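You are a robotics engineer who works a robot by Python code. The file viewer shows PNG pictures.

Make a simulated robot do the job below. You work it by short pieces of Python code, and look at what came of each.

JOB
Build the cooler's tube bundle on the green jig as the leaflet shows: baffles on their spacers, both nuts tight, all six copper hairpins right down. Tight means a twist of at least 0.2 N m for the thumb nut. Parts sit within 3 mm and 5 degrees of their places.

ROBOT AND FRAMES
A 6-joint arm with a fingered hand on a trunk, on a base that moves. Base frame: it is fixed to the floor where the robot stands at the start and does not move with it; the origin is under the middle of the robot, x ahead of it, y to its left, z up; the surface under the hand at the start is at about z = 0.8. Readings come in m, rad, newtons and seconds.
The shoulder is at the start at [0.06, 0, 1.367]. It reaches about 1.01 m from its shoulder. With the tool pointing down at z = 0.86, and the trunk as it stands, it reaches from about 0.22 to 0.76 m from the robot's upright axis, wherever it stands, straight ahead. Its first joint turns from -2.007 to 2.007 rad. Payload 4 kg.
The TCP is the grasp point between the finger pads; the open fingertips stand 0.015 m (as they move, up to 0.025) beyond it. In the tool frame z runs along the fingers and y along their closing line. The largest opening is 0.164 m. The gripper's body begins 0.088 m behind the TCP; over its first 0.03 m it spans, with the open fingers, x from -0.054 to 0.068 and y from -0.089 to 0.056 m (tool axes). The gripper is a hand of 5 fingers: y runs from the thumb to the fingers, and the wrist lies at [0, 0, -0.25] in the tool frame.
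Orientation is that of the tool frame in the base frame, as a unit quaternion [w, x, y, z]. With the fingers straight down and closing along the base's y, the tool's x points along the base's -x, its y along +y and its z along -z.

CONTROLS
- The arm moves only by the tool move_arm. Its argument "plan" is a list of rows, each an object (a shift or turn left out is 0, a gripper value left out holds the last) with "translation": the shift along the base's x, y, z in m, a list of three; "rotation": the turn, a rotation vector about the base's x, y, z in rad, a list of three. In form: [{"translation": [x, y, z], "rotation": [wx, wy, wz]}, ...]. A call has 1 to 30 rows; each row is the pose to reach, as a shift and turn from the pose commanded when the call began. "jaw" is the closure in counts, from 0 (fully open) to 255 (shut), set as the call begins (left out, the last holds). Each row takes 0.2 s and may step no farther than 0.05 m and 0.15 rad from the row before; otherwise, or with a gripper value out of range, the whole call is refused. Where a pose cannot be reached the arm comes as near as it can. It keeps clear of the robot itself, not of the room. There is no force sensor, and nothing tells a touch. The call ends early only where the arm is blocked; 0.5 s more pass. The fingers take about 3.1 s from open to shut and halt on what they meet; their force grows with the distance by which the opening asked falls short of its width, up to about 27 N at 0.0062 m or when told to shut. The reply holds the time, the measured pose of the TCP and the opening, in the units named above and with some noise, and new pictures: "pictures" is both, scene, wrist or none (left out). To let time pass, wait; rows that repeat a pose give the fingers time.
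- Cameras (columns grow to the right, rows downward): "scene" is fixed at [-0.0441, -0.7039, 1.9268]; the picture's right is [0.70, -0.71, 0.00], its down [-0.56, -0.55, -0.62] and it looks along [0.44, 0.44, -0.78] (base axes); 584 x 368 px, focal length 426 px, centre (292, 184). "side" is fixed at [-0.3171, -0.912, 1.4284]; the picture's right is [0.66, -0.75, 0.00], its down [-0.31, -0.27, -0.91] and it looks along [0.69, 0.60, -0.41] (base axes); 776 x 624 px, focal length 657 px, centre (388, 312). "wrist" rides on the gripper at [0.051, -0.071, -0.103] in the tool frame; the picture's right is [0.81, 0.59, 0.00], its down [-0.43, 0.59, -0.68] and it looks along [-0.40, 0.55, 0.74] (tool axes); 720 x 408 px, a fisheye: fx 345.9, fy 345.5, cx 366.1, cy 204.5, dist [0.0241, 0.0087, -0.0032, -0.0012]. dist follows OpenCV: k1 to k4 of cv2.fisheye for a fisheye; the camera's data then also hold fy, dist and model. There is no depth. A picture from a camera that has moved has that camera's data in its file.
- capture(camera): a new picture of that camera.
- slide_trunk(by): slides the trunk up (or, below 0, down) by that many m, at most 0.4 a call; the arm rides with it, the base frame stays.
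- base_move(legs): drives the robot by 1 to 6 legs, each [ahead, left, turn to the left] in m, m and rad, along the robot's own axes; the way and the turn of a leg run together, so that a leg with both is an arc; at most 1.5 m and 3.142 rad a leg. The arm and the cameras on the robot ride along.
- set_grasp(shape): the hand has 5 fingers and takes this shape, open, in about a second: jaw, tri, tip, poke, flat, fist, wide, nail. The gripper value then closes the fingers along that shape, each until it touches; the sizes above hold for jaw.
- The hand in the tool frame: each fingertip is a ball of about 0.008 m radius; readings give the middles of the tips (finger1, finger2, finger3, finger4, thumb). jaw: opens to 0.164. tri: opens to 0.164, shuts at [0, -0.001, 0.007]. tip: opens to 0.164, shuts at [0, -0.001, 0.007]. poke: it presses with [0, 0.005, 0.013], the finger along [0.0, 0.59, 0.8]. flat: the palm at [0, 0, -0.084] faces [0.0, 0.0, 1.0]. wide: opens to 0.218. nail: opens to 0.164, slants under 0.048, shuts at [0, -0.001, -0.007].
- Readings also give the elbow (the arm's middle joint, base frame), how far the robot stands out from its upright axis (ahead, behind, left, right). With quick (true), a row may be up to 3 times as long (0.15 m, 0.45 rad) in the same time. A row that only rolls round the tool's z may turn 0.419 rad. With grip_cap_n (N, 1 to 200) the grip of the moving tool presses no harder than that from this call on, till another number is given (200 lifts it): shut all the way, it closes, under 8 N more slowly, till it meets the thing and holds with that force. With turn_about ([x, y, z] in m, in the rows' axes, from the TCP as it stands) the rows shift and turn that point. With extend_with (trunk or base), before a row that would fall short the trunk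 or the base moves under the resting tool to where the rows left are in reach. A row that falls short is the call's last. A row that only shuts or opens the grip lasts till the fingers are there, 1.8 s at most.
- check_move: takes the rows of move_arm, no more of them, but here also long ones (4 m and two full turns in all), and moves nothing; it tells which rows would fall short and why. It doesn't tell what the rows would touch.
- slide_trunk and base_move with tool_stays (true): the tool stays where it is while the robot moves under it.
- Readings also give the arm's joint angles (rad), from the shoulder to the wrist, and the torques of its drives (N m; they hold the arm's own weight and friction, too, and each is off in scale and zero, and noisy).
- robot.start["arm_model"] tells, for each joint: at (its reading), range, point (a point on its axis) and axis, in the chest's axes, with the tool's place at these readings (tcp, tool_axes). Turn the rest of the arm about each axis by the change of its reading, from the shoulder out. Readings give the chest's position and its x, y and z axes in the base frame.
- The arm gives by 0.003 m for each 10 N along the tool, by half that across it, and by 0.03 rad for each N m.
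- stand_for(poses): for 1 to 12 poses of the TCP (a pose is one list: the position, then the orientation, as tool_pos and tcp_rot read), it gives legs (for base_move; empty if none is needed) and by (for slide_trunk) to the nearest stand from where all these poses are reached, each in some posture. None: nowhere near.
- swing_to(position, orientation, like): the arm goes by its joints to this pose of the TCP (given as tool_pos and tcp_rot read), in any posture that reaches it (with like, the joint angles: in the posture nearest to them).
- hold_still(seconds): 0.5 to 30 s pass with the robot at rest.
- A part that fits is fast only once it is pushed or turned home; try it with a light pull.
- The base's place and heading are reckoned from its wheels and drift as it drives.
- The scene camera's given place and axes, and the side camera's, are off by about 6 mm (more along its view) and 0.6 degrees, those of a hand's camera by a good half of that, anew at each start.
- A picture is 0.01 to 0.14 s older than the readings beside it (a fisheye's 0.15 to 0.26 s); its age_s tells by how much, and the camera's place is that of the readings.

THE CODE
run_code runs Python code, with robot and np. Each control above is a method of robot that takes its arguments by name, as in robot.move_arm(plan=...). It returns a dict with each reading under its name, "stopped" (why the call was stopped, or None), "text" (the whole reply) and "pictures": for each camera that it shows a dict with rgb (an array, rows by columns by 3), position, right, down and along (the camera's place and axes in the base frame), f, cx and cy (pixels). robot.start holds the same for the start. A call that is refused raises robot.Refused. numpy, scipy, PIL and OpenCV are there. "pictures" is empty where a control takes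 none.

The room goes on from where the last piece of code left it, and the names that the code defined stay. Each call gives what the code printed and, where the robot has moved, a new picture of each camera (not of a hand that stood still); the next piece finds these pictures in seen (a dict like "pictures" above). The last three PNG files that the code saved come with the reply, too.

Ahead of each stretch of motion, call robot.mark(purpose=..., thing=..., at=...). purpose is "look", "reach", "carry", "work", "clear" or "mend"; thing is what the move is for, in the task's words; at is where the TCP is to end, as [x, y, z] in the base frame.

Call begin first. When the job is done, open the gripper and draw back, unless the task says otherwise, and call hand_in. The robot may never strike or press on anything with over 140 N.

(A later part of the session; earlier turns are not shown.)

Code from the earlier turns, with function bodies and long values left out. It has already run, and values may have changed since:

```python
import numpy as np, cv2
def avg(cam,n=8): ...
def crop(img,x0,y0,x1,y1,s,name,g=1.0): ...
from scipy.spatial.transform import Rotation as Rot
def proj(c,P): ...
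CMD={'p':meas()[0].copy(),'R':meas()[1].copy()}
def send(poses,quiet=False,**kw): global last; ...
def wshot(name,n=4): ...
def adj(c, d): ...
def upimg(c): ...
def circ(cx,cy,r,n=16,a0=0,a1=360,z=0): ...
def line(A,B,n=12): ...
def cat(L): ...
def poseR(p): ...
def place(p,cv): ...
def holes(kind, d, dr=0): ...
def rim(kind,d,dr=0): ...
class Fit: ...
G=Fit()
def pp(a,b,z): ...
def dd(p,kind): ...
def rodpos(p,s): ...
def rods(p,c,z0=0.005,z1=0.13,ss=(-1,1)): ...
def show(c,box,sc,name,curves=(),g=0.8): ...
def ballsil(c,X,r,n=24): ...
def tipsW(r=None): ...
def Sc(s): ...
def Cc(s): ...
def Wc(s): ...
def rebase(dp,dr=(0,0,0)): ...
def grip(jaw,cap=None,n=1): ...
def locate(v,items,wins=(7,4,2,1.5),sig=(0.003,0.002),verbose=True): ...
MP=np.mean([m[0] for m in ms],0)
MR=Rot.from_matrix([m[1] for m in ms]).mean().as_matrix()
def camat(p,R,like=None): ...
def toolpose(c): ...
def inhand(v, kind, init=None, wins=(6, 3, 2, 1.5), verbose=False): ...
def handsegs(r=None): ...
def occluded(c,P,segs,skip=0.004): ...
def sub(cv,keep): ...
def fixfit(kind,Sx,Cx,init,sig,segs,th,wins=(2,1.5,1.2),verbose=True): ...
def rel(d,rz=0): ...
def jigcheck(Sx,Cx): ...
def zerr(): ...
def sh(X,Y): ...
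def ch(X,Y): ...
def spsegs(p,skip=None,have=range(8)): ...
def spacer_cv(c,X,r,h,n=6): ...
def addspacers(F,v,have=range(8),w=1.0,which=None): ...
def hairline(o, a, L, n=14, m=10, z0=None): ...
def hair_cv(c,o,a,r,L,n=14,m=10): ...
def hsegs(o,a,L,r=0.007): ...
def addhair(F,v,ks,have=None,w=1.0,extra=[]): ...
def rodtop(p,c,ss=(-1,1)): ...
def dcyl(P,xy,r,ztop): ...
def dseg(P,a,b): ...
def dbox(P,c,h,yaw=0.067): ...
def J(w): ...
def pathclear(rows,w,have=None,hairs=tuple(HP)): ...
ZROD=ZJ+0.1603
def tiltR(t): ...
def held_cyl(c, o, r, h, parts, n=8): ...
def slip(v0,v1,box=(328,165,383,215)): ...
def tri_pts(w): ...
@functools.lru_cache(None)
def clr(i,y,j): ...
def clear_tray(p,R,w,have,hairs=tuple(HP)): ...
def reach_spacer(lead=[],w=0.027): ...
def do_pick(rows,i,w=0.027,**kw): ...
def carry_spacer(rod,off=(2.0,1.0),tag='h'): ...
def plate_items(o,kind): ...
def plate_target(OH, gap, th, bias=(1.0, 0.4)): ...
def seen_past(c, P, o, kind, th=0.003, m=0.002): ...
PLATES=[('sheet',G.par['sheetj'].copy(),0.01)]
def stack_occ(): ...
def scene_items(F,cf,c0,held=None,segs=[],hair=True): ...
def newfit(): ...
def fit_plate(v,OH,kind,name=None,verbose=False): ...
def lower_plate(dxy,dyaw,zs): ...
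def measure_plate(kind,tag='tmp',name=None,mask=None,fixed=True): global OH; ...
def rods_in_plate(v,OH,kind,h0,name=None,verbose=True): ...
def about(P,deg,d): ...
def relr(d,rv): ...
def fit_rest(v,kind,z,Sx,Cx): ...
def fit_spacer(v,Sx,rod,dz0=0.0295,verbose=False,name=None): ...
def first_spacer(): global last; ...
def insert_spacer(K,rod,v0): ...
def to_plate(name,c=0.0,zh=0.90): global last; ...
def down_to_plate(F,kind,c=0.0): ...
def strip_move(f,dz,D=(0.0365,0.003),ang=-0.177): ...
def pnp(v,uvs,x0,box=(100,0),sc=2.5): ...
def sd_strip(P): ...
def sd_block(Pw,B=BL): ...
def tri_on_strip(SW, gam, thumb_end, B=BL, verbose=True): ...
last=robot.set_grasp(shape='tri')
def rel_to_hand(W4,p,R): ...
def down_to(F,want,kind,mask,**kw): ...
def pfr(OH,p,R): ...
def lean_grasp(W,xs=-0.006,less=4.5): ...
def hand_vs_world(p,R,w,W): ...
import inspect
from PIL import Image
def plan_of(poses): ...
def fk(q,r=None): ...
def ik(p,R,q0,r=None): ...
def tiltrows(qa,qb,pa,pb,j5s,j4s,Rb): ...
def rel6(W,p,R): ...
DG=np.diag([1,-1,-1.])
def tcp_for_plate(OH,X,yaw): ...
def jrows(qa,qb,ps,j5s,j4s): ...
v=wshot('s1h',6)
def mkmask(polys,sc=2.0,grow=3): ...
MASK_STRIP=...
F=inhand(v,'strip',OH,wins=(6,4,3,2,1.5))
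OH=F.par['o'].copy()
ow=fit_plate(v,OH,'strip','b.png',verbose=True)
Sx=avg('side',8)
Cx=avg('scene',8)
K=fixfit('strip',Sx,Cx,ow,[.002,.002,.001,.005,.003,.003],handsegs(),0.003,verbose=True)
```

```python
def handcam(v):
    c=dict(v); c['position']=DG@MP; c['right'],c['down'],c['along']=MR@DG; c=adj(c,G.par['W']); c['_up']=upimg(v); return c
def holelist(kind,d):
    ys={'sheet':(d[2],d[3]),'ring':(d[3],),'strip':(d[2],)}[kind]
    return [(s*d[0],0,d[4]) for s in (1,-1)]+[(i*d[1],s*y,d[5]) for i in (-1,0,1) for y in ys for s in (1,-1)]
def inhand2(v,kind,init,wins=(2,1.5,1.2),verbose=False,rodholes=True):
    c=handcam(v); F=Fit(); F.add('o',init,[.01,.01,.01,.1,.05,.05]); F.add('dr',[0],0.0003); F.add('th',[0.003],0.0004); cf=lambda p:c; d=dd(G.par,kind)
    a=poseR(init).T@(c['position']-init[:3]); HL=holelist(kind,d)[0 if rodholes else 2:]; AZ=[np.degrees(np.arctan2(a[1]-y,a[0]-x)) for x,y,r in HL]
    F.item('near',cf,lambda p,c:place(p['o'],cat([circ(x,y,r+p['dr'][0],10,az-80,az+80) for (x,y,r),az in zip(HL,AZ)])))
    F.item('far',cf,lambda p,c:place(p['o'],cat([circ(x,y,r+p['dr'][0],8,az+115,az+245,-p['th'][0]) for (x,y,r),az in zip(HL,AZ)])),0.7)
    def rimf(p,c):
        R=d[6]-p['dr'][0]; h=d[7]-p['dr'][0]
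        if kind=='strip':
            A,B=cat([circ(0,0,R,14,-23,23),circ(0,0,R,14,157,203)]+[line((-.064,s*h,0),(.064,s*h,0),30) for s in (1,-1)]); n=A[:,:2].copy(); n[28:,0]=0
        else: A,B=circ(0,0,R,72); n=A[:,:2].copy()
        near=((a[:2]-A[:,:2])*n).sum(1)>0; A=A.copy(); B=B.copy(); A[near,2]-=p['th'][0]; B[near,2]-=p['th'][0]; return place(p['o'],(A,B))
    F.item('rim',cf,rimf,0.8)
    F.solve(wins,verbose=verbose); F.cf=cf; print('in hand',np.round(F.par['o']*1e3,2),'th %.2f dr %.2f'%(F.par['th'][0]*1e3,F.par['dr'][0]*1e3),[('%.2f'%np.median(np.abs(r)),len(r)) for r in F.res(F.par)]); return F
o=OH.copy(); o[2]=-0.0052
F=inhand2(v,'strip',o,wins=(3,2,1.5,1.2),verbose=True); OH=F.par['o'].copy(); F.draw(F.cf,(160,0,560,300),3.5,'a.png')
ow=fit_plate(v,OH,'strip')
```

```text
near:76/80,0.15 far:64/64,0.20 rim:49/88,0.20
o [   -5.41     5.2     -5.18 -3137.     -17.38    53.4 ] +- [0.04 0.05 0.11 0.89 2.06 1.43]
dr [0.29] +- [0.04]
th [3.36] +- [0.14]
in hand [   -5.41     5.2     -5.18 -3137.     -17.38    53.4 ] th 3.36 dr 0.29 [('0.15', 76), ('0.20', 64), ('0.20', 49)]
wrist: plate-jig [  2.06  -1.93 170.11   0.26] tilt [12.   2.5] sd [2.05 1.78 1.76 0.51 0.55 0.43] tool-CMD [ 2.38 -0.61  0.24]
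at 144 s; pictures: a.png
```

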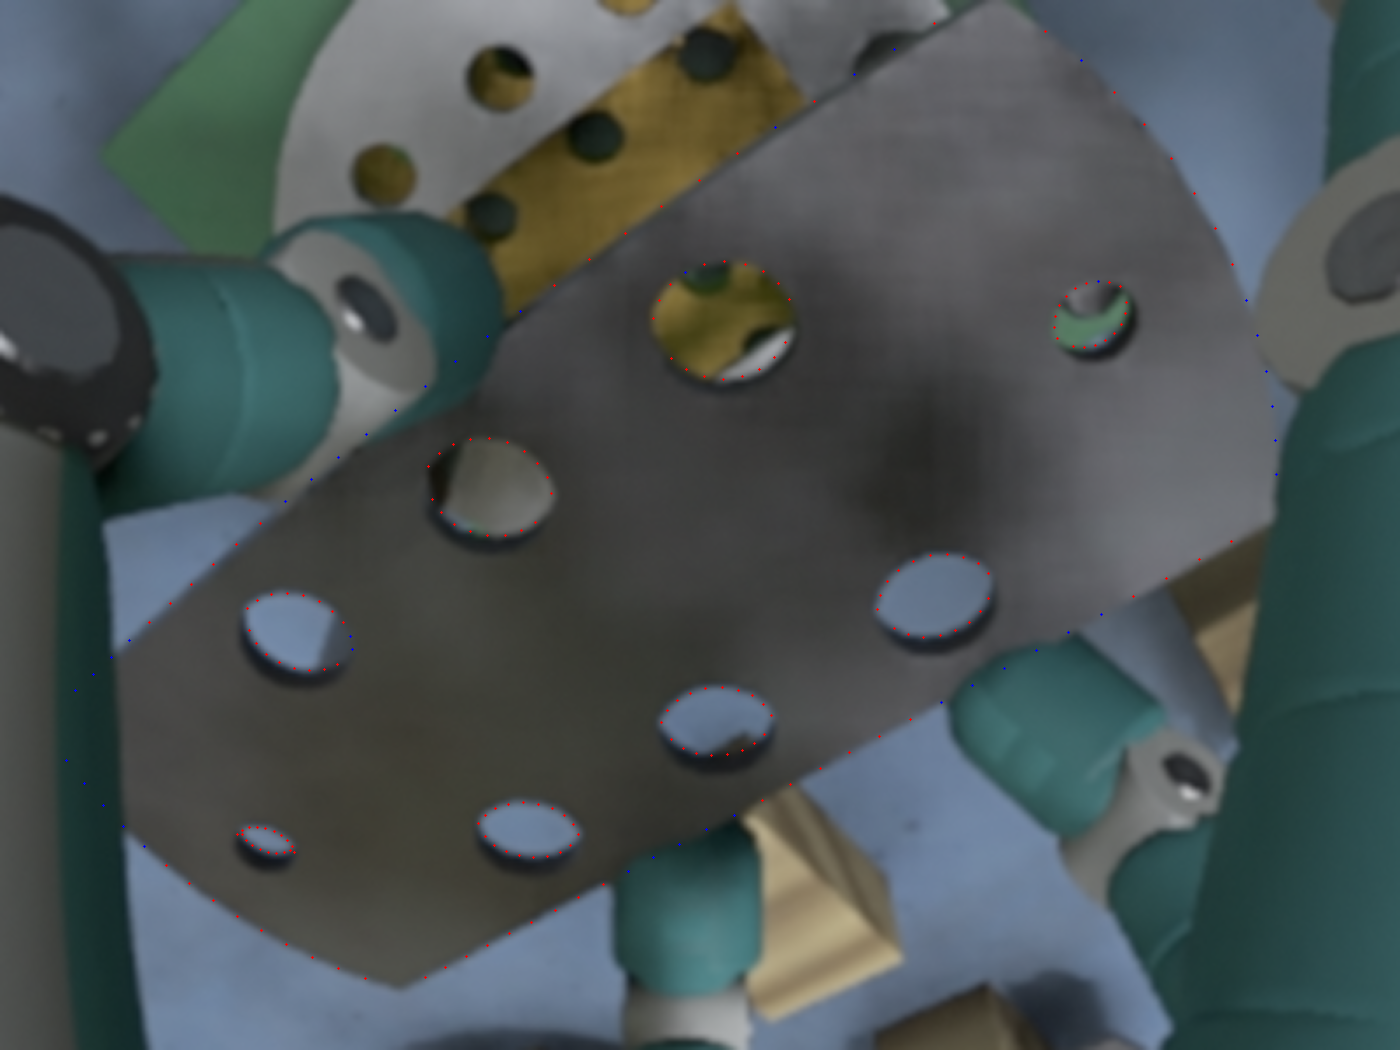

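```python
def move_plate(OH,d,dyaw=0,tilt=(0,0)):
    # shift (mm) and turn (mrad) the held plate about its own centre
    Rd=Rot.from_rotvec(np.array([tilt[0],tilt[1],dyaw])*1e-3).as_matrix(); X=CMD['p']+CMD['R']@DG@OH[:3]
    return X+np.array(d)*1e-3+Rd@(CMD['p']-X),Rd@CMD['R']
send([move_plate(OH,(-1.75,2.5,z),-0.5,(-10,-1)) for z in (-2,-4.5)])
v=wshot('tmp',6); v['mask']=MASK_STRIP
F=inhand2(v,'strip',OH); OH=F.par['o'].copy(); ow=fit_plate(v,OH,'strip')
Sx=avg('side',8); Cx=avg('scene',8)
K=fixfit('strip',Sx,Cx,ow,[.002,.002,.001,.005,.003,.003],handsegs(),0.0035,verbose=False); print('fixed: plate-jig',np.round((K.par['o'][:4]-G.par['jig'])*1e3,2),K.par['o'][4:]*1e3)
c=handcam(v); Rp=poseR(OH); up=(v['tR']@DG).T@[0,0,1.]
def rodview(v,OH,h,name,sc=14):
    c=handcam(v); Rp=poseR(OH); up=(v['tR']@DG).T@[0,0,1.]; ims=[]
    for s in (-1,1):
        B=OH[:3]+Rp@[s*0.06,0,0]; u=proj(c,B[None])[0]; x0,y0=int(u[0])-25,int(u[1])-25
        Tt=B+up*h; P=circ(0,0,0.003,24)[0]@Rp.T+Tt; H=circ(0,0,0.0039,24)[0]@Rp.T+B
        ims.append(show(c,(x0,y0,x0+50,y0+50),sc,None,[P,H],0.6))
    Image.fromarray(np.hstack(ims)).save(name)
rodview(v,OH,ZROD-ow[2],'a.png'); crop(Sx['rgbf'],230,250,350,340,10,'b.png',0.7)
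```

```text
t 144.7 pos [ 0.3708 -0.0715  0.9799] yaw 3.64 err mm [ 1.4  1.8 -0.7] rot mrad [-0.5  2.9  3.8] w 0.0683 tq [0.27, -14.96, -0.26, -6.15, 0.07, 0.3, -0.04] 
in hand [   -5.45     5.33    -5.24 -3139.73   -18.4     59.95] th 3.42 dr 0.31 [('0.17', 78), ('0.17', 64), ('0.15', 48)]
wrist: plate-jig [ -0.14   1.26 165.69  -2.46] tilt [-0.7 -0.9] sd [2.09 1.81 1.68 0.5  0.55 0.42] tool-CMD [1.9  0.24 0.38]
fixed: plate-jig [ -0.59  -0.14 165.62  -2.86] [-1.7027  0.1788]
at 145 s; pictures: scene, wrist, side, a.png, b.png
```

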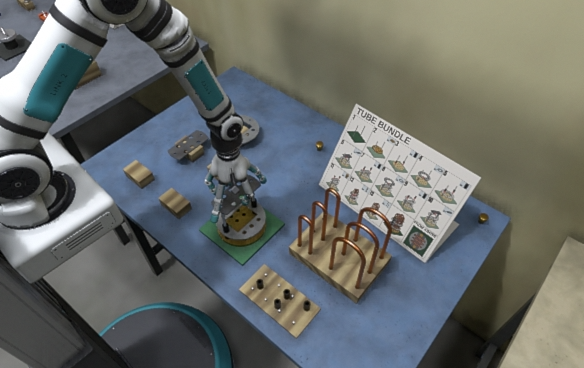

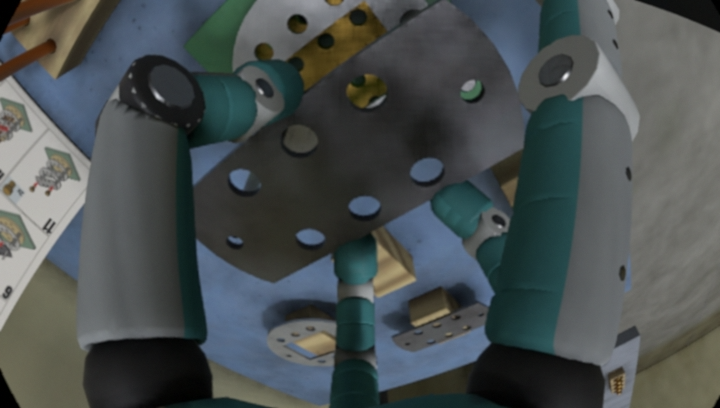

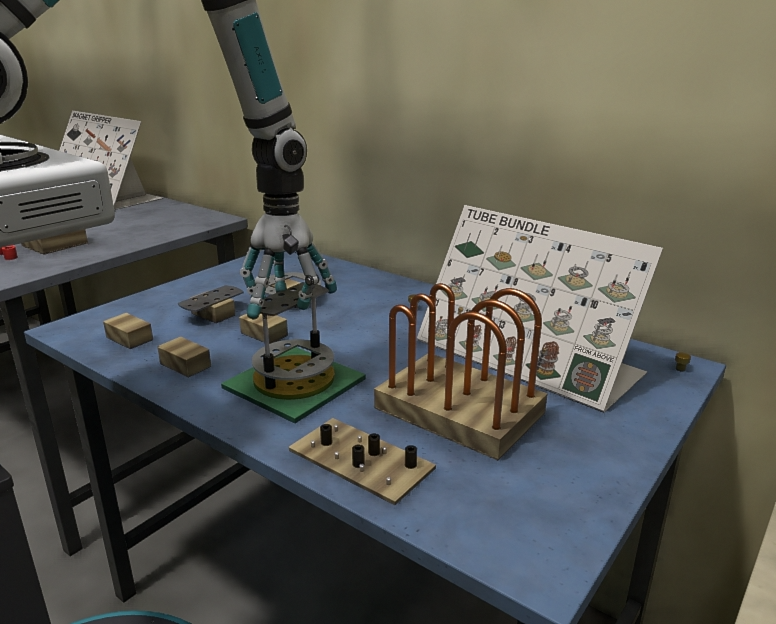

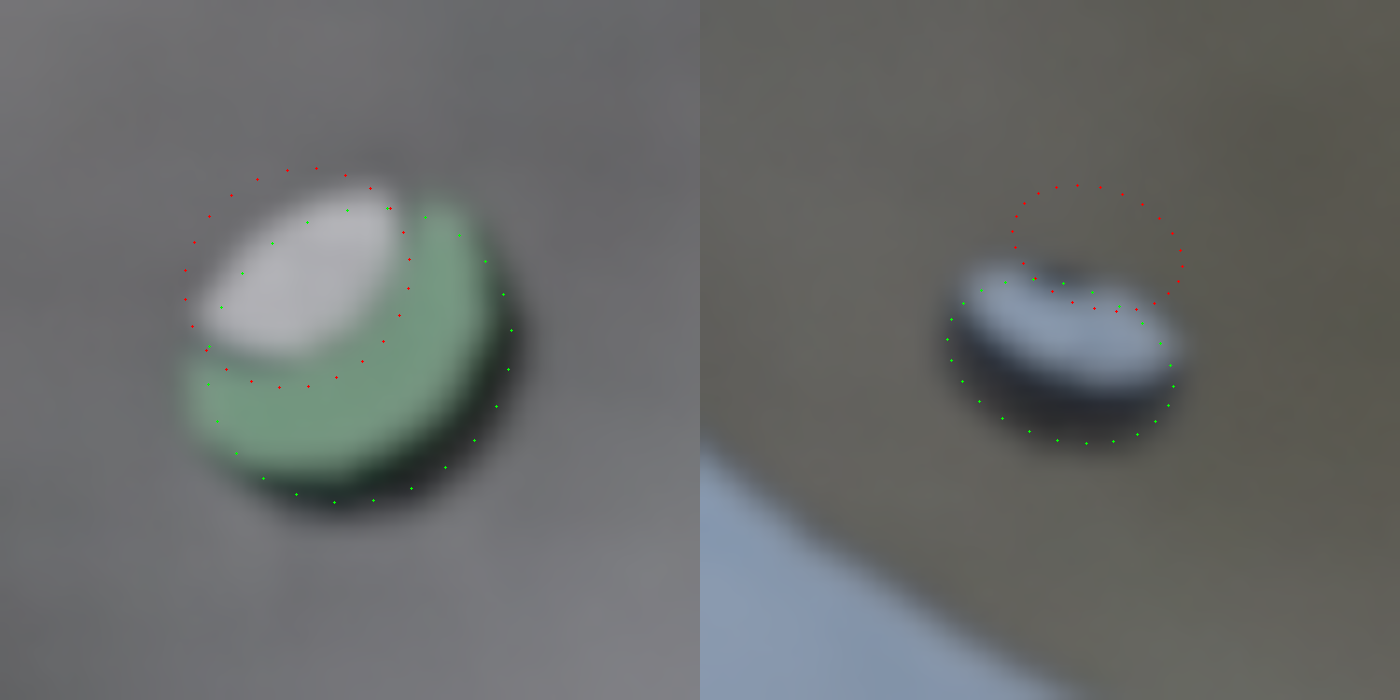

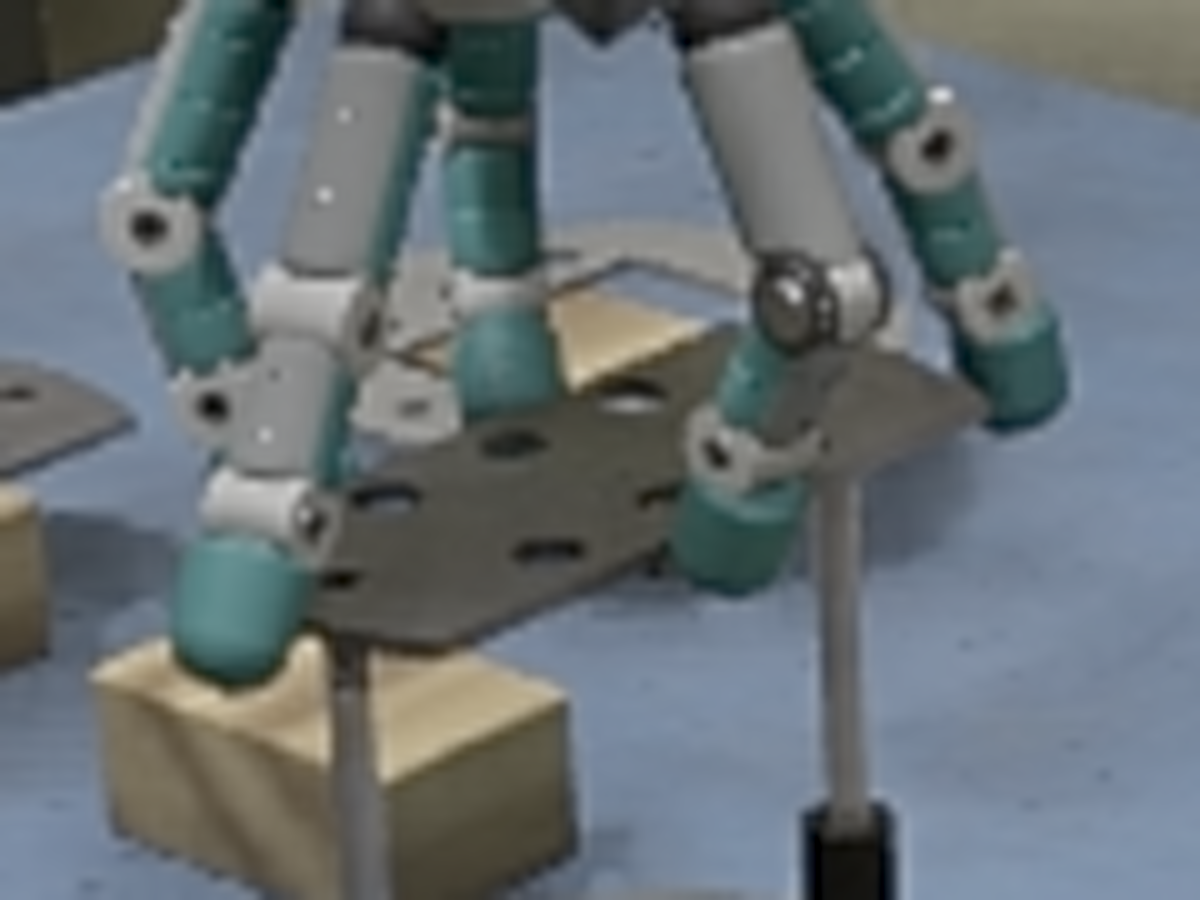

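```python
send([move_plate(OH,(0.2,-0.2,z),0.8) for z in (-3,-6.5,-9)])
v=wshot('tmp',8); v['mask']=MASK_STRIP
F=inhand2(v,'strip',OH,rodholes=False); OH=F.par['o'].copy(); ow=fit_plate(v,OH,'strip')
Sx=avg('side',8); Cx=avg('scene',8)
K=fixfit('strip',Sx,Cx,ow,[.002,.002,.001,.005,.003,.003],handsegs(),0.0035,verbose=False); print('fixed: plate-jig',np.round((K.par['o'][:4]-G.par['jig'])*1e3,2),K.par['o'][4:]*1e3)
rodview(v,OH,ZROD-ow[2],'a.png'); print(ZROD-ow[2])
```

```text
t 145.6 pos [ 0.3703 -0.0721  0.9726] yaw 3.64 err mm [0.7 1.4 1. ] rot mrad [-0.5  2.9  3. ] w 0.0683 tq [-0.39, -14.41, -0.72, -5.51, -0.09, 0.18, -0.06] 
in hand [   -5.43     5.64    -5.42 -3136.04   -20.01    60.24] th 3.28 dr 0.27 [('0.14', 54), ('0.14', 46), ('0.14', 52)]
wrist: plate-jig [  0.31   0.26 157.21   1.23] tilt [ 2.1 -2.2] sd [2.06 1.69 1.67 0.46 0.51 0.42] tool-CMD [ 2.16 -0.24  1.07]
fixed: plate-jig [ -0.6   -0.63 157.38   1.91] [ 1.1742 -0.6352]
0.003092832166152859
at 146 s; pictures: scene, wrist, side, a.png
```

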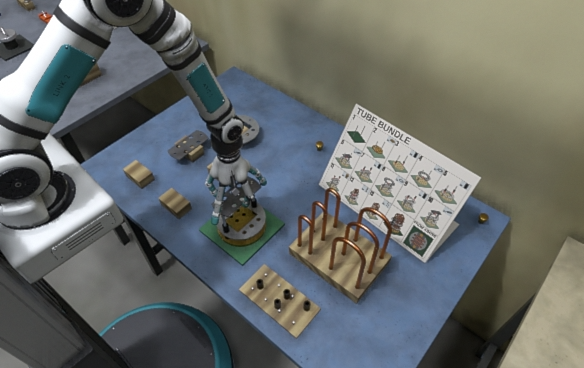

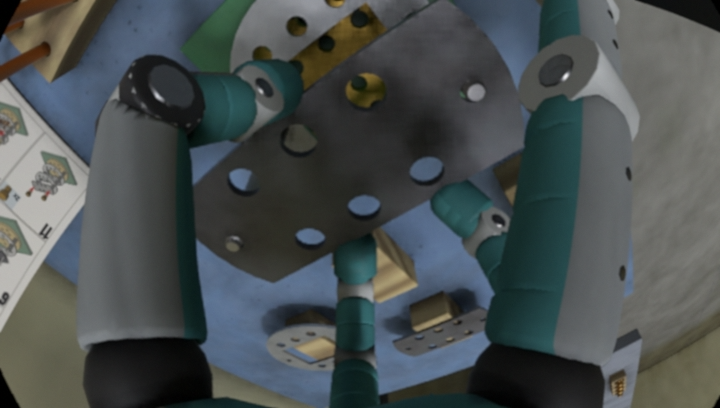

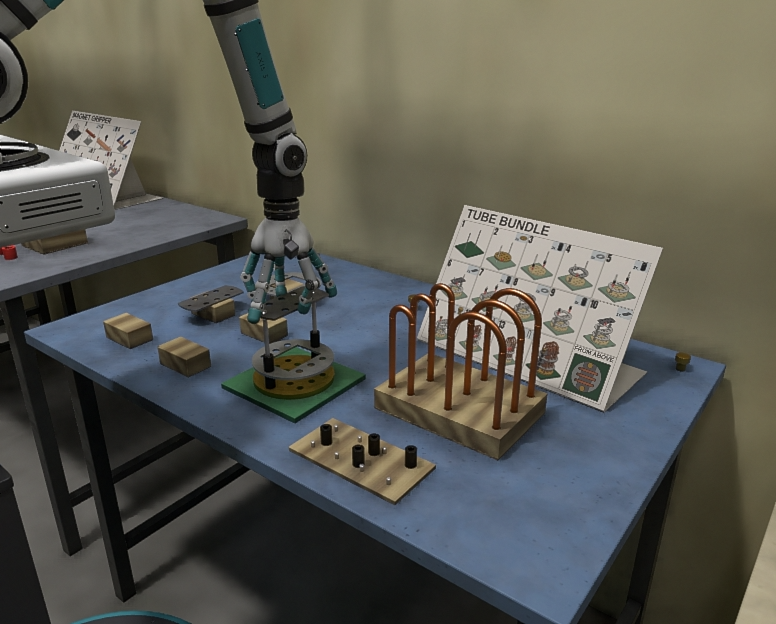

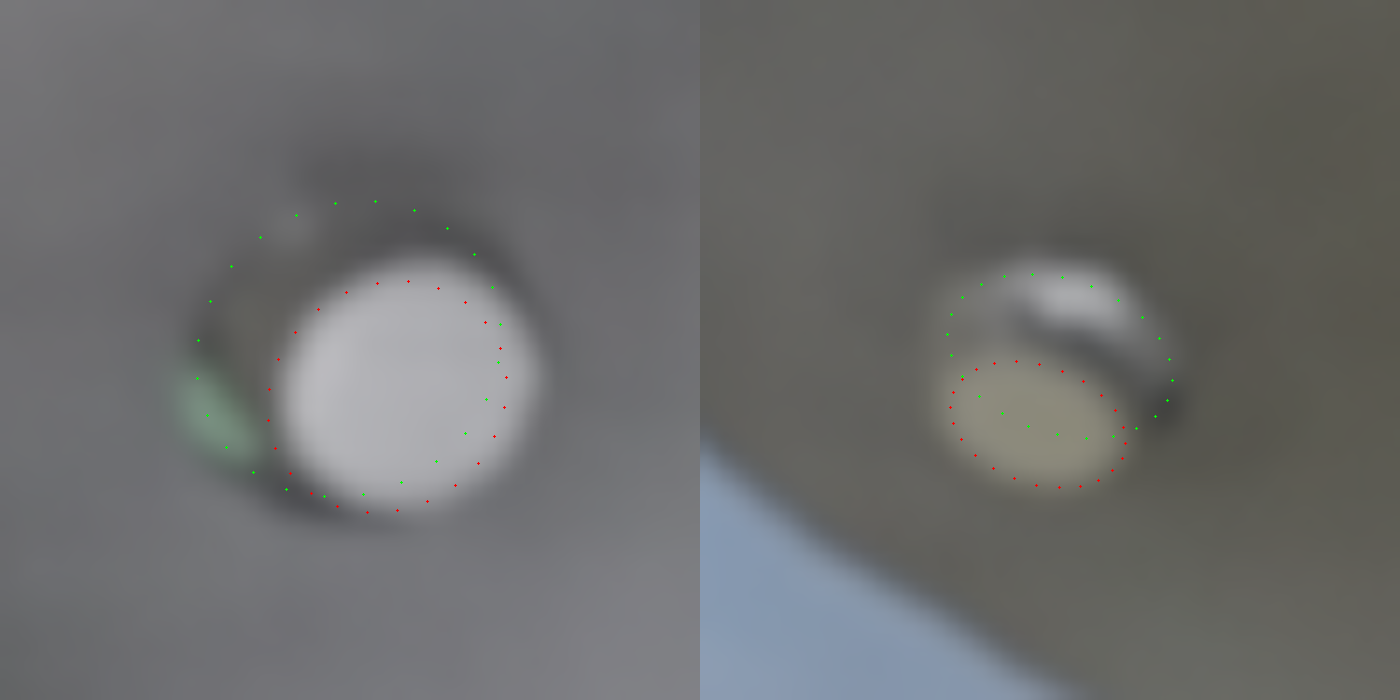

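```python
def rodoff(v,OH,h,verbose=False):
    c=handcam(v); c['mask']=None; F=Fit(); cf=lambda p:c; Rp=poseR(OH); up=(v['tR']@DG).T@[0,0,1.]
    F.add('r',[0.0031],0.0002); F.add('h',[h],0.0003)
    for s in (-1,1):
        F.add('p%d'%s,[0,0],.001)
        def fn(p,c,s=s):
            q=p['p%d'%s]; Tt=OH[:3]+Rp@[s*0.06+q[0],q[1],0]+up*p['h'][0]; return circ(Tt[0],Tt[1],p['r'][0],20,z=Tt[2])
        F.item('rod%d'%s,cf,fn)
    F.solve((2.5,1.5,1.2,1.0),thr=3,verbose=verbose)
    a,b=F.par['p-1']*1e3,F.par['p1']*1e3; print('rod - hole in plate axes: A',np.round(a,2),'B',np.round(b,2),'r %.2f h %.2f'%(F.par['r'][0]*1e3,F.par['h'][0]*1e3),'-> move',np.round((a+b)/2,2),'yaw %.1f mrad'%((b[1]-a[1])/0.12))
    return F
Q=rodoff(v,OH,0.0031,True)
```

```text
rod-1:20/20,0.06 rod1:20/20,0.16
r [3.1] +- [0.03]
h [3.09] +- [0.28]
p-1 [-0.58  0.06] +- [0.05 0.16]
p1 [-0.03 -0.3 ] +- [0.31 0.17]
rod - hole in plate axes: A [-0.58  0.06] B [-0.03 -0.3 ] r 3.10 h 3.09 -> move [-0.3  -0.12] yaw -3.0 mrad
at 146 s; pictures: none, as the robot has not moved
```

```python
send([move_plate(OH,(-0.3,-0.1,z),-2.5) for z in (-3,-7,-10,-12)])
v=wshot('tmp',6); v['mask']=MASK_STRIP
F=inhand2(v,'strip',OH,rodholes=False); ow=fit_plate(v,F.par['o'],'strip'); print(zerr())
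Q=rodoff(v,F.par['o'],ZROD-ow[2])
```

```text
t 146.7 pos [ 0.3694 -0.0724  0.9626] yaw 3.64 err mm [0.  1.2 3. ] rot mrad [-2.5  2.9  5.6] w 0.0684 tq [1.28, -12.36, -0.45, -3.99, -0.3, -0.31, 0.06] 
in hand [   -5.32     5.67    -4.22 -3136.54   -16.06    58.55] th 3.33 dr 0.28 [('0.15', 55), ('0.16', 47), ('0.19', 52)]
wrist: plate-jig [ -0.05   0.33 148.55  -0.04] tilt [-4.1 -2.5] sd [2.03 1.7  1.81 0.46 0.48 0.42] tool-CMD [ 2.13 -0.07  3.19]
3.001606957633962
rod - hole in plate axes: A [-0.4  -0.13] B [ 0.21 -0.28] r 3.03 h 11.75 -> move [-0.09 -0.2 ] yaw -1.3 mrad
at 147 s; pictures: scene, wrist, side
```

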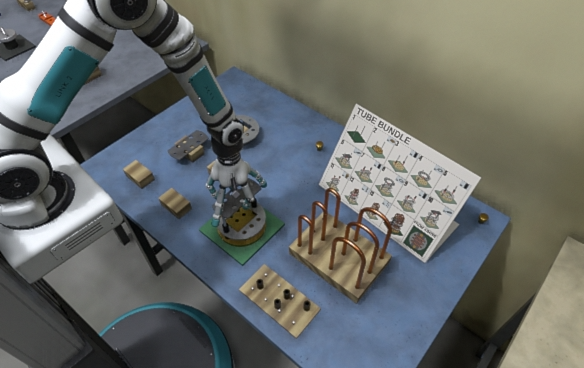

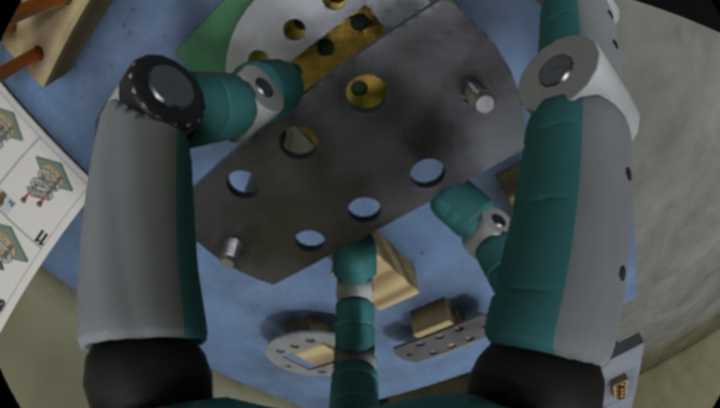

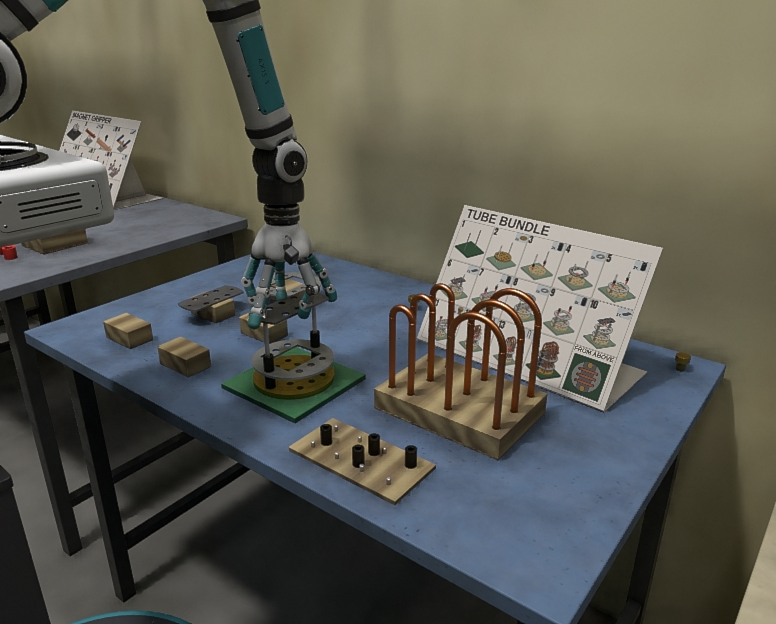

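```python
v=wshot('tmp',16); v['mask']=MASK_STRIP
F=inhand2(v,'strip',F.par['o'],rodholes=False); O2=F.par['o'].copy(); ow=fit_plate(v,O2,'strip')
def rodview2(v,OH,h,name,sc=14):
    c=handcam(v); Rp=poseR(OH); up=(v['tR']@DG).T@[0,0,1.]; ims=[]; ims2=[]
    for s in (-1,1):
        B=OH[:3]+Rp@[s*0.06,0,0]; u=proj(c,(B+up*0.003)[None])[0]; x0,y0=int(u[0])-25,int(u[1])-25
        Tt=B+up*h; P=circ(0,0,0.003,24)[0]@Rp.T+Tt; H=circ(0,0,0.0042,24)[0]@Rp.T+B; S=circ(0,0,0.003,24)[0]@Rp.T+B-up*0.004
        ims.append(show(c,(x0,y0,x0+50,y0+50),sc,None,[P,H,S],0.6)); ims2.append(show(c,(x0,y0,x0+50,y0+50),sc,None,[],0.6))
    Image.fromarray(np.vstack([np.hstack(ims),np.hstack(ims2)])).save(name)
rodview2(v,O2,ZROD-ow[2],'a.png')
Sx=avg('side',12); Cx=avg('scene',12)
K=fixfit('strip',Sx,Cx,ow,[.002,.002,.001,.005,.003,.003],handsegs(),0.0035,verbose=True); print('fixed: plate-jig',np.round((K.par['o'][:4]-G.par['jig'])*1e3,2),K.par['o'][4:]*1e3)
print(PLATES)
```

```text
in hand [   -5.33     5.66    -4.23 -3136.49   -15.93    58.56] th 3.34 dr 0.28 [('0.17', 56), ('0.15', 47), ('0.17', 52)]
wrist: plate-jig [ -0.01   0.34 148.54  -0.21] tilt [-4.2 -2.4] sd [2.03 1.71 1.93 0.48 0.48 0.43] tool-CMD [ 2.16 -0.07  3.18]
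Sh:52/79,0.25 Sr:25/25,0.21 Ch:43/43,0.27 Cr:21/21,0.24
o [376.75 -79.23 958.96  66.3   -5.49  -1.5 ] +- [0.41 0.48 0.34 3.81 2.81 2.37]
drS [-0.23] +- [0.18]
drC [-0.26] +- [0.21]
fixed: plate-jig [ -0.2    0.22 149.12  -0.73] [-5.4949 -1.5008]
[('sheet', array([ 0.3771, -0.0791,  0.8205,  0.0665]), 0.01), ('ring', array([ 0.3774, -0.0794,  0.8546,  0.0644,  0.0022, -0.0005]), 0.004)]
at 147 s; pictures: a.png
```

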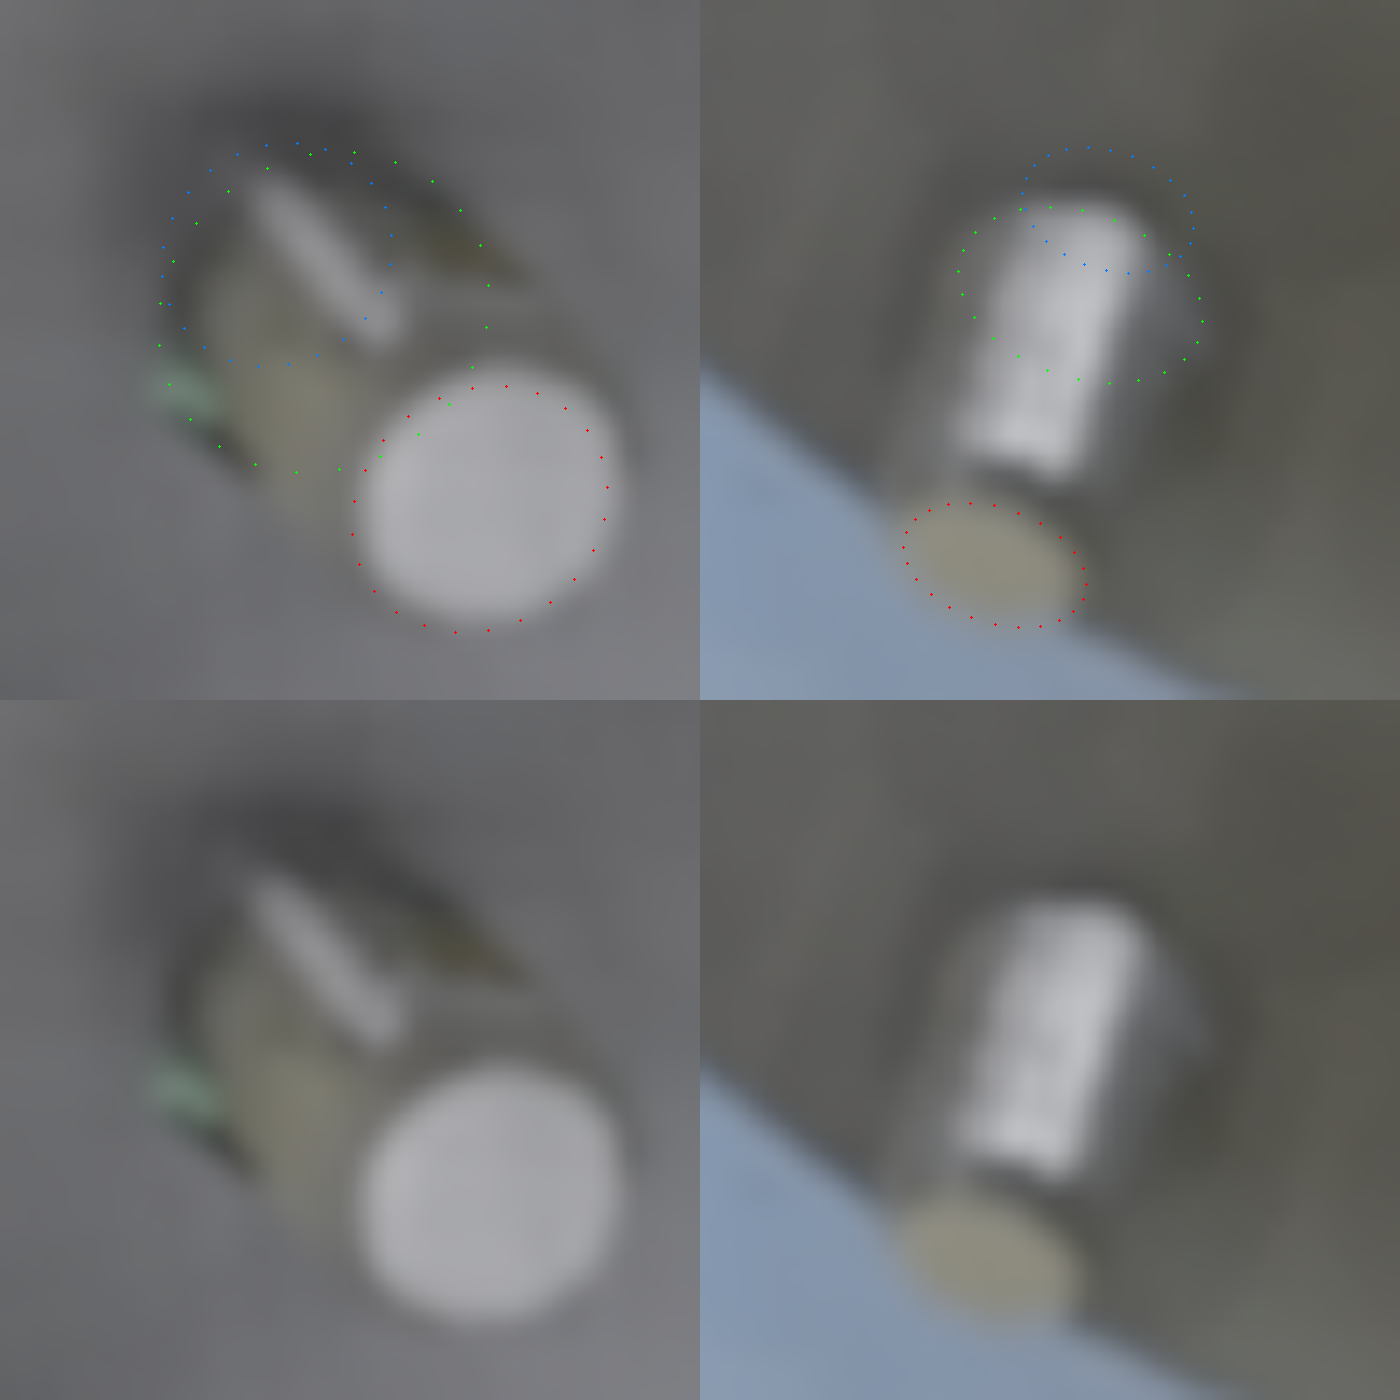

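```python
send([move_plate(OH,d,yw) for d,yw in (((0,0,2.6),0),((-0.05,-0.55,2.6),-1),((-0.05,-0.6,1.0),-1),((-0.05,-0.6,-0.5),-1))])
v=wshot('tmp',6); v['mask']=MASK_STRIP
F=inhand2(v,'strip',O2,rodholes=False); ow=fit_plate(v,F.par['o'],'strip'); print(zerr())
Q=rodoff(v,F.par['o'],ZROD-ow[2])
```

```text
t 147.7 pos [ 0.3694 -0.074   0.9587] yaw 3.18 err mm [ 0.1  0.2 -0.4] rot mrad [-0.8  6.8 -1.5] w 0.0684 tq [1.16, -14.49, -0.57, -4.97, -0.13, 0.03, -0.08] 
in hand [   -5.47     5.6     -5.29 -3134.2    -19.17    69.95] th 3.32 dr 0.27 [('0.12', 55), ('0.12', 47), ('0.13', 53)]
wrist: plate-jig [ -0.3   -0.29 143.27  -2.92] tilt [  0.3 -10.6] sd [2.02 1.7  2.17 0.5  0.47 0.45] tool-CMD [ 1.88 -0.12 -0.49]
-0.3983930423661075
rod - hole in plate axes: A [-0.12  0.54] B [-0.28  0.27] r 3.05 h 17.04 -> move [-0.2   0.41] yaw -2.3 mrad
at 148 s; pictures: scene, wrist, side
```

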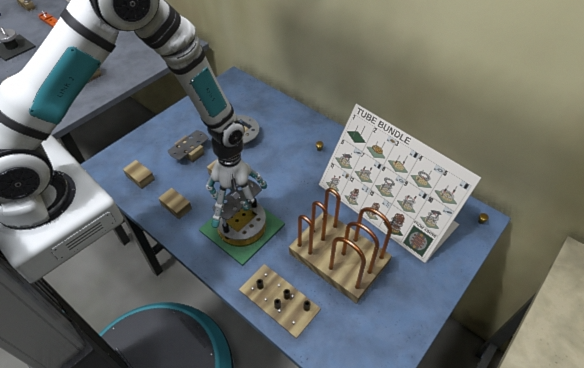

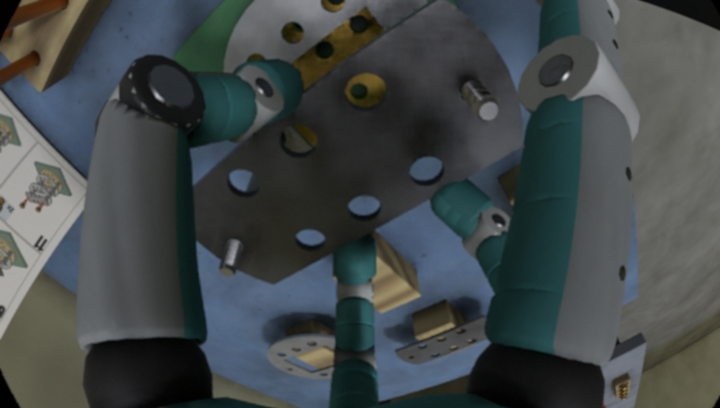

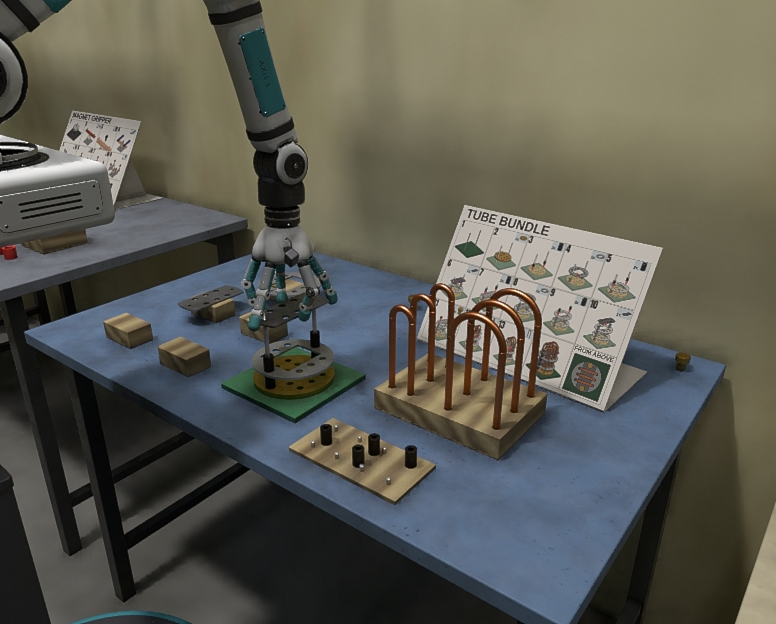

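```python
OH=F.par['o'].copy()
send([move_plate(OH,(0.1,0.2,z),1.0,(0,6)) for z in (-4,-13,-24,-35,-42)])
v=wshot('tmp',6); v['mask']=MASK_STRIP; print(last['fingertips'])
F=inhand2(v,'strip',OH,rodholes=False); ow=fit_plate(v,F.par['o'],'strip'); print(zerr())
crop(v['rgbf'],0,0,720,408,2,'a.png',0.7); Sx=avg('side',4); crop(Sx['rgbf'],220,240,360,400,7,'b.png',0.7)
```

```text
t 149.2 pos [ 0.3707 -0.0734  0.9182] yaw 3.29 err mm [1.3 0.6 1.1] rot mrad [-0.7  0.8 -0.5] w 0.0684 tq [0.84, -15.58, -0.46, -5.34, 0.03, 0.08, -0.02] 
[[0.1004, -0.0332, -0.0002], [0.0237, 0.0318, 0.0057], [-0.0254, 0.0322, 0.0055], [-0.0883, -0.0295, 0.005], [0.0003, -0.0425, 0.0068]]
in hand [   -5.52     5.68    -5.63 -3136.97   -16.89    59.14] th 3.09 dr 0.18 [('0.28', 53), ('0.17', 47), ('0.13', 46)]
wrist: plate-jig [  0.05  -0.04 100.81  -5.84] tilt [-2.3  3.5] sd [0.85 1.42 0.81 0.23 0.26 0.27] tool-CMD [ 2.08  0.02 -0.63]
1.068759665661001
at 149 s; pictures: scene, wrist, side, a.png, b.png
```

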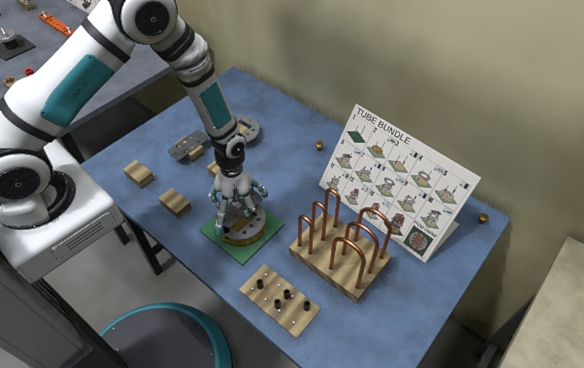

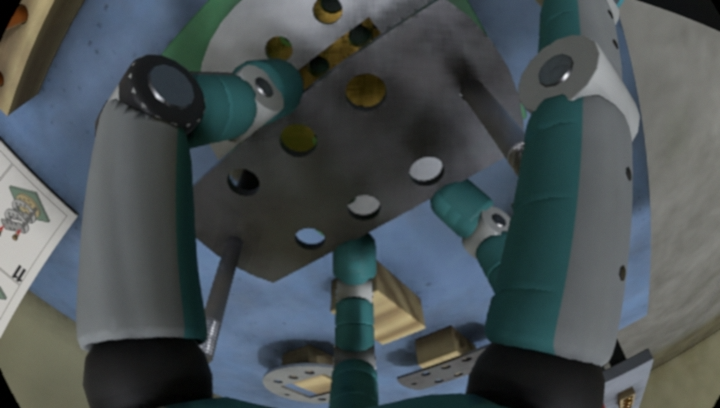

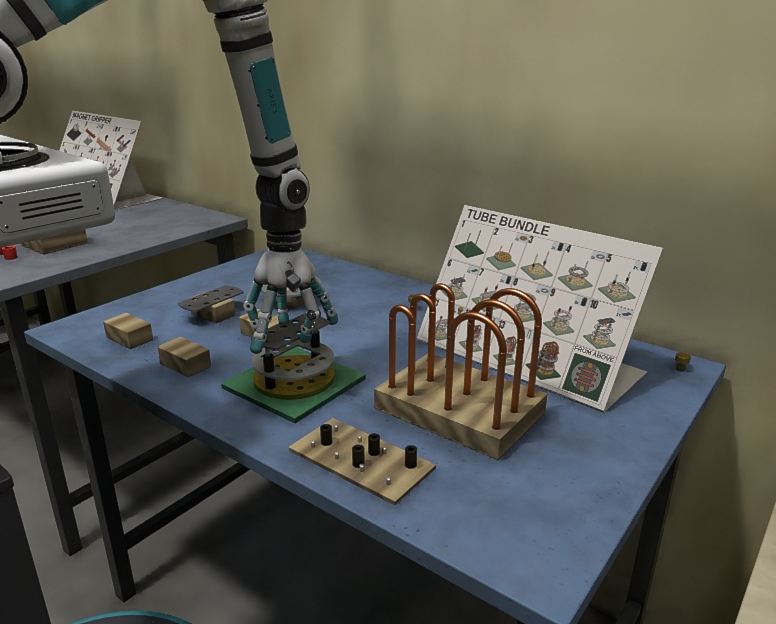

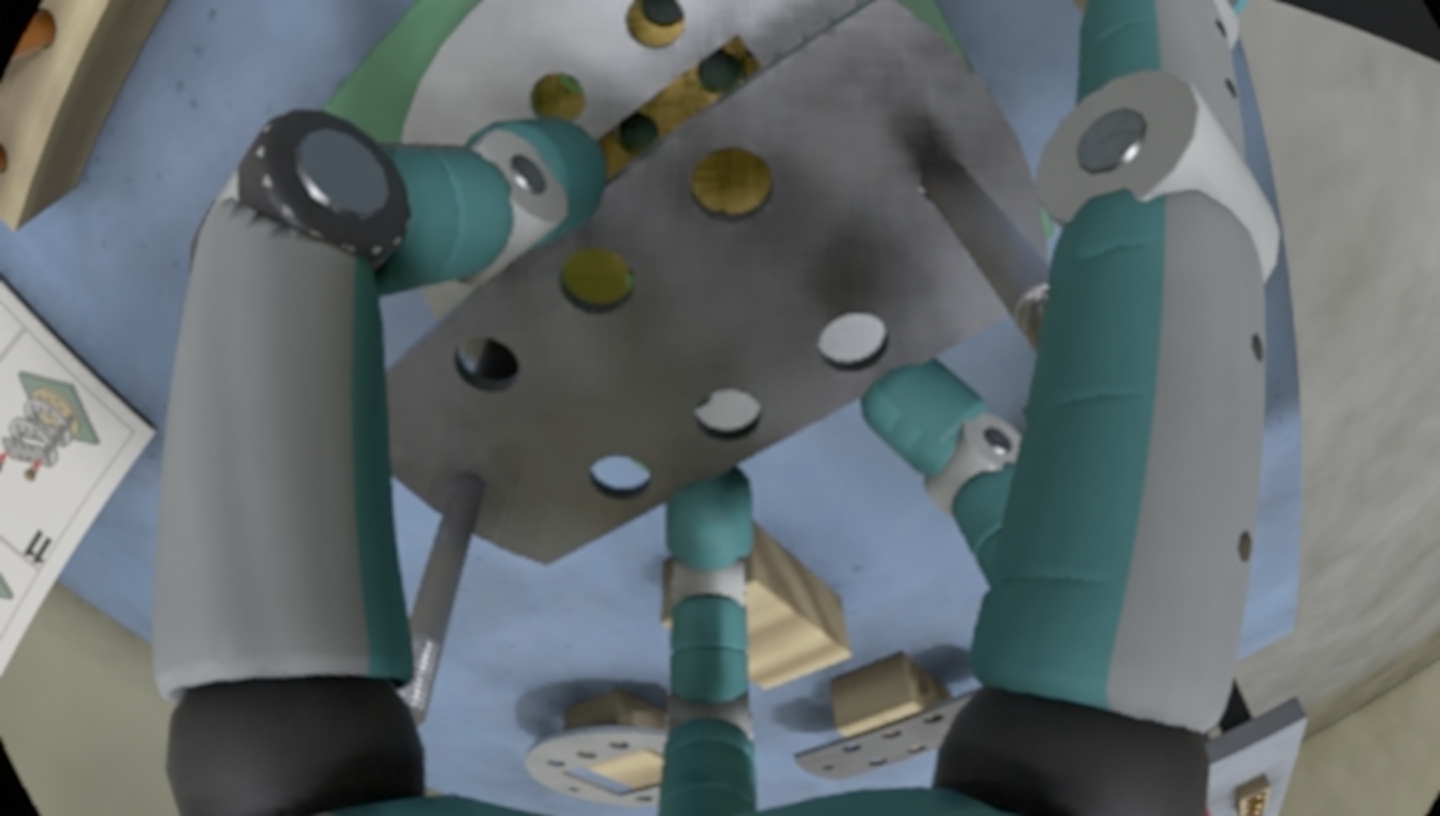

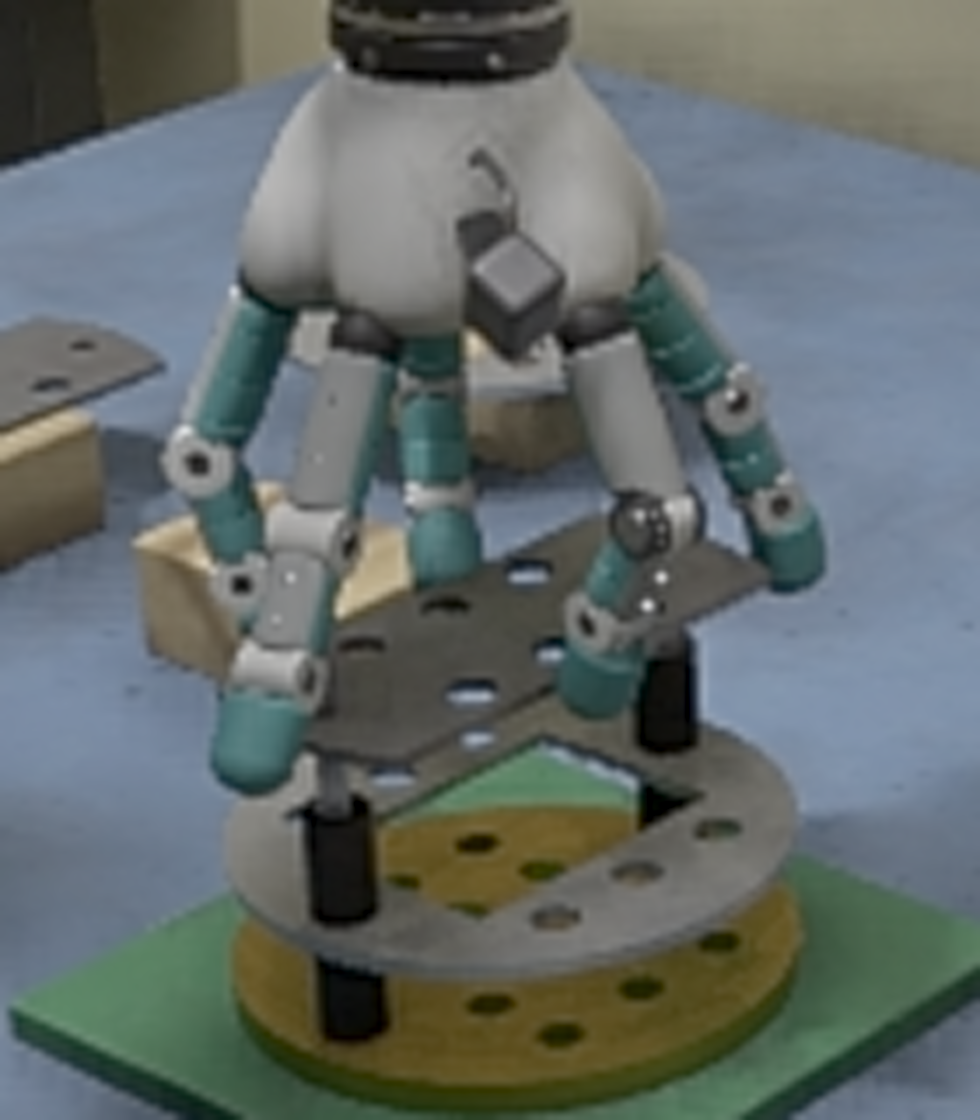

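```python
OH=F.par['o'].copy()
send([move_plate(OH,(0,0,z),0) for z in (-4,-11,-17,-20.5,-22)])
v=wshot('tmp',6); v['mask']=MASK_STRIP; print(last['fingertips'])
F=inhand2(v,'strip',OH,rodholes=False); ow=fit_plate(v,F.par['o'],'strip'); print(zerr())
Sx=avg('side',4); crop(Sx['rgbf'],220,240,360,400,7,'b.png',0.7)
```

```text
t 150.4 pos [ 0.3699 -0.0738  0.8956] yaw 3.52 err mm [0.5 0.2 0.5] rot mrad [1.3 4.9 3.4] w 0.0677 tq [-0.42, -14.77, -0.26, -3.34, 0.33, 0.32, 0.17] 
[[0.1004, -0.0332, -0.0002], [0.0237, 0.0318, 0.0057], [-0.0254, 0.0322, 0.0055], [-0.0883, -0.0295, 0.005], [0.0003, -0.0425, 0.0068]]
in hand [   -5.57     5.49    -5.7  -3135.16   -11.47    52.46] th 3.29 dr 0.19 [('0.13', 60), ('0.20', 43), ('0.16', 44)]
wrist: plate-jig [ 0.08 -0.6  80.54 -1.27] tilt [-1.8 11. ] sd [1.01 1.34 0.77 0.2  0.21 0.16] tool-CMD [ 2.08 -0.79  1.22]
0.46875966566095606
at 150 s; pictures: scene, wrist, side, b.png
```

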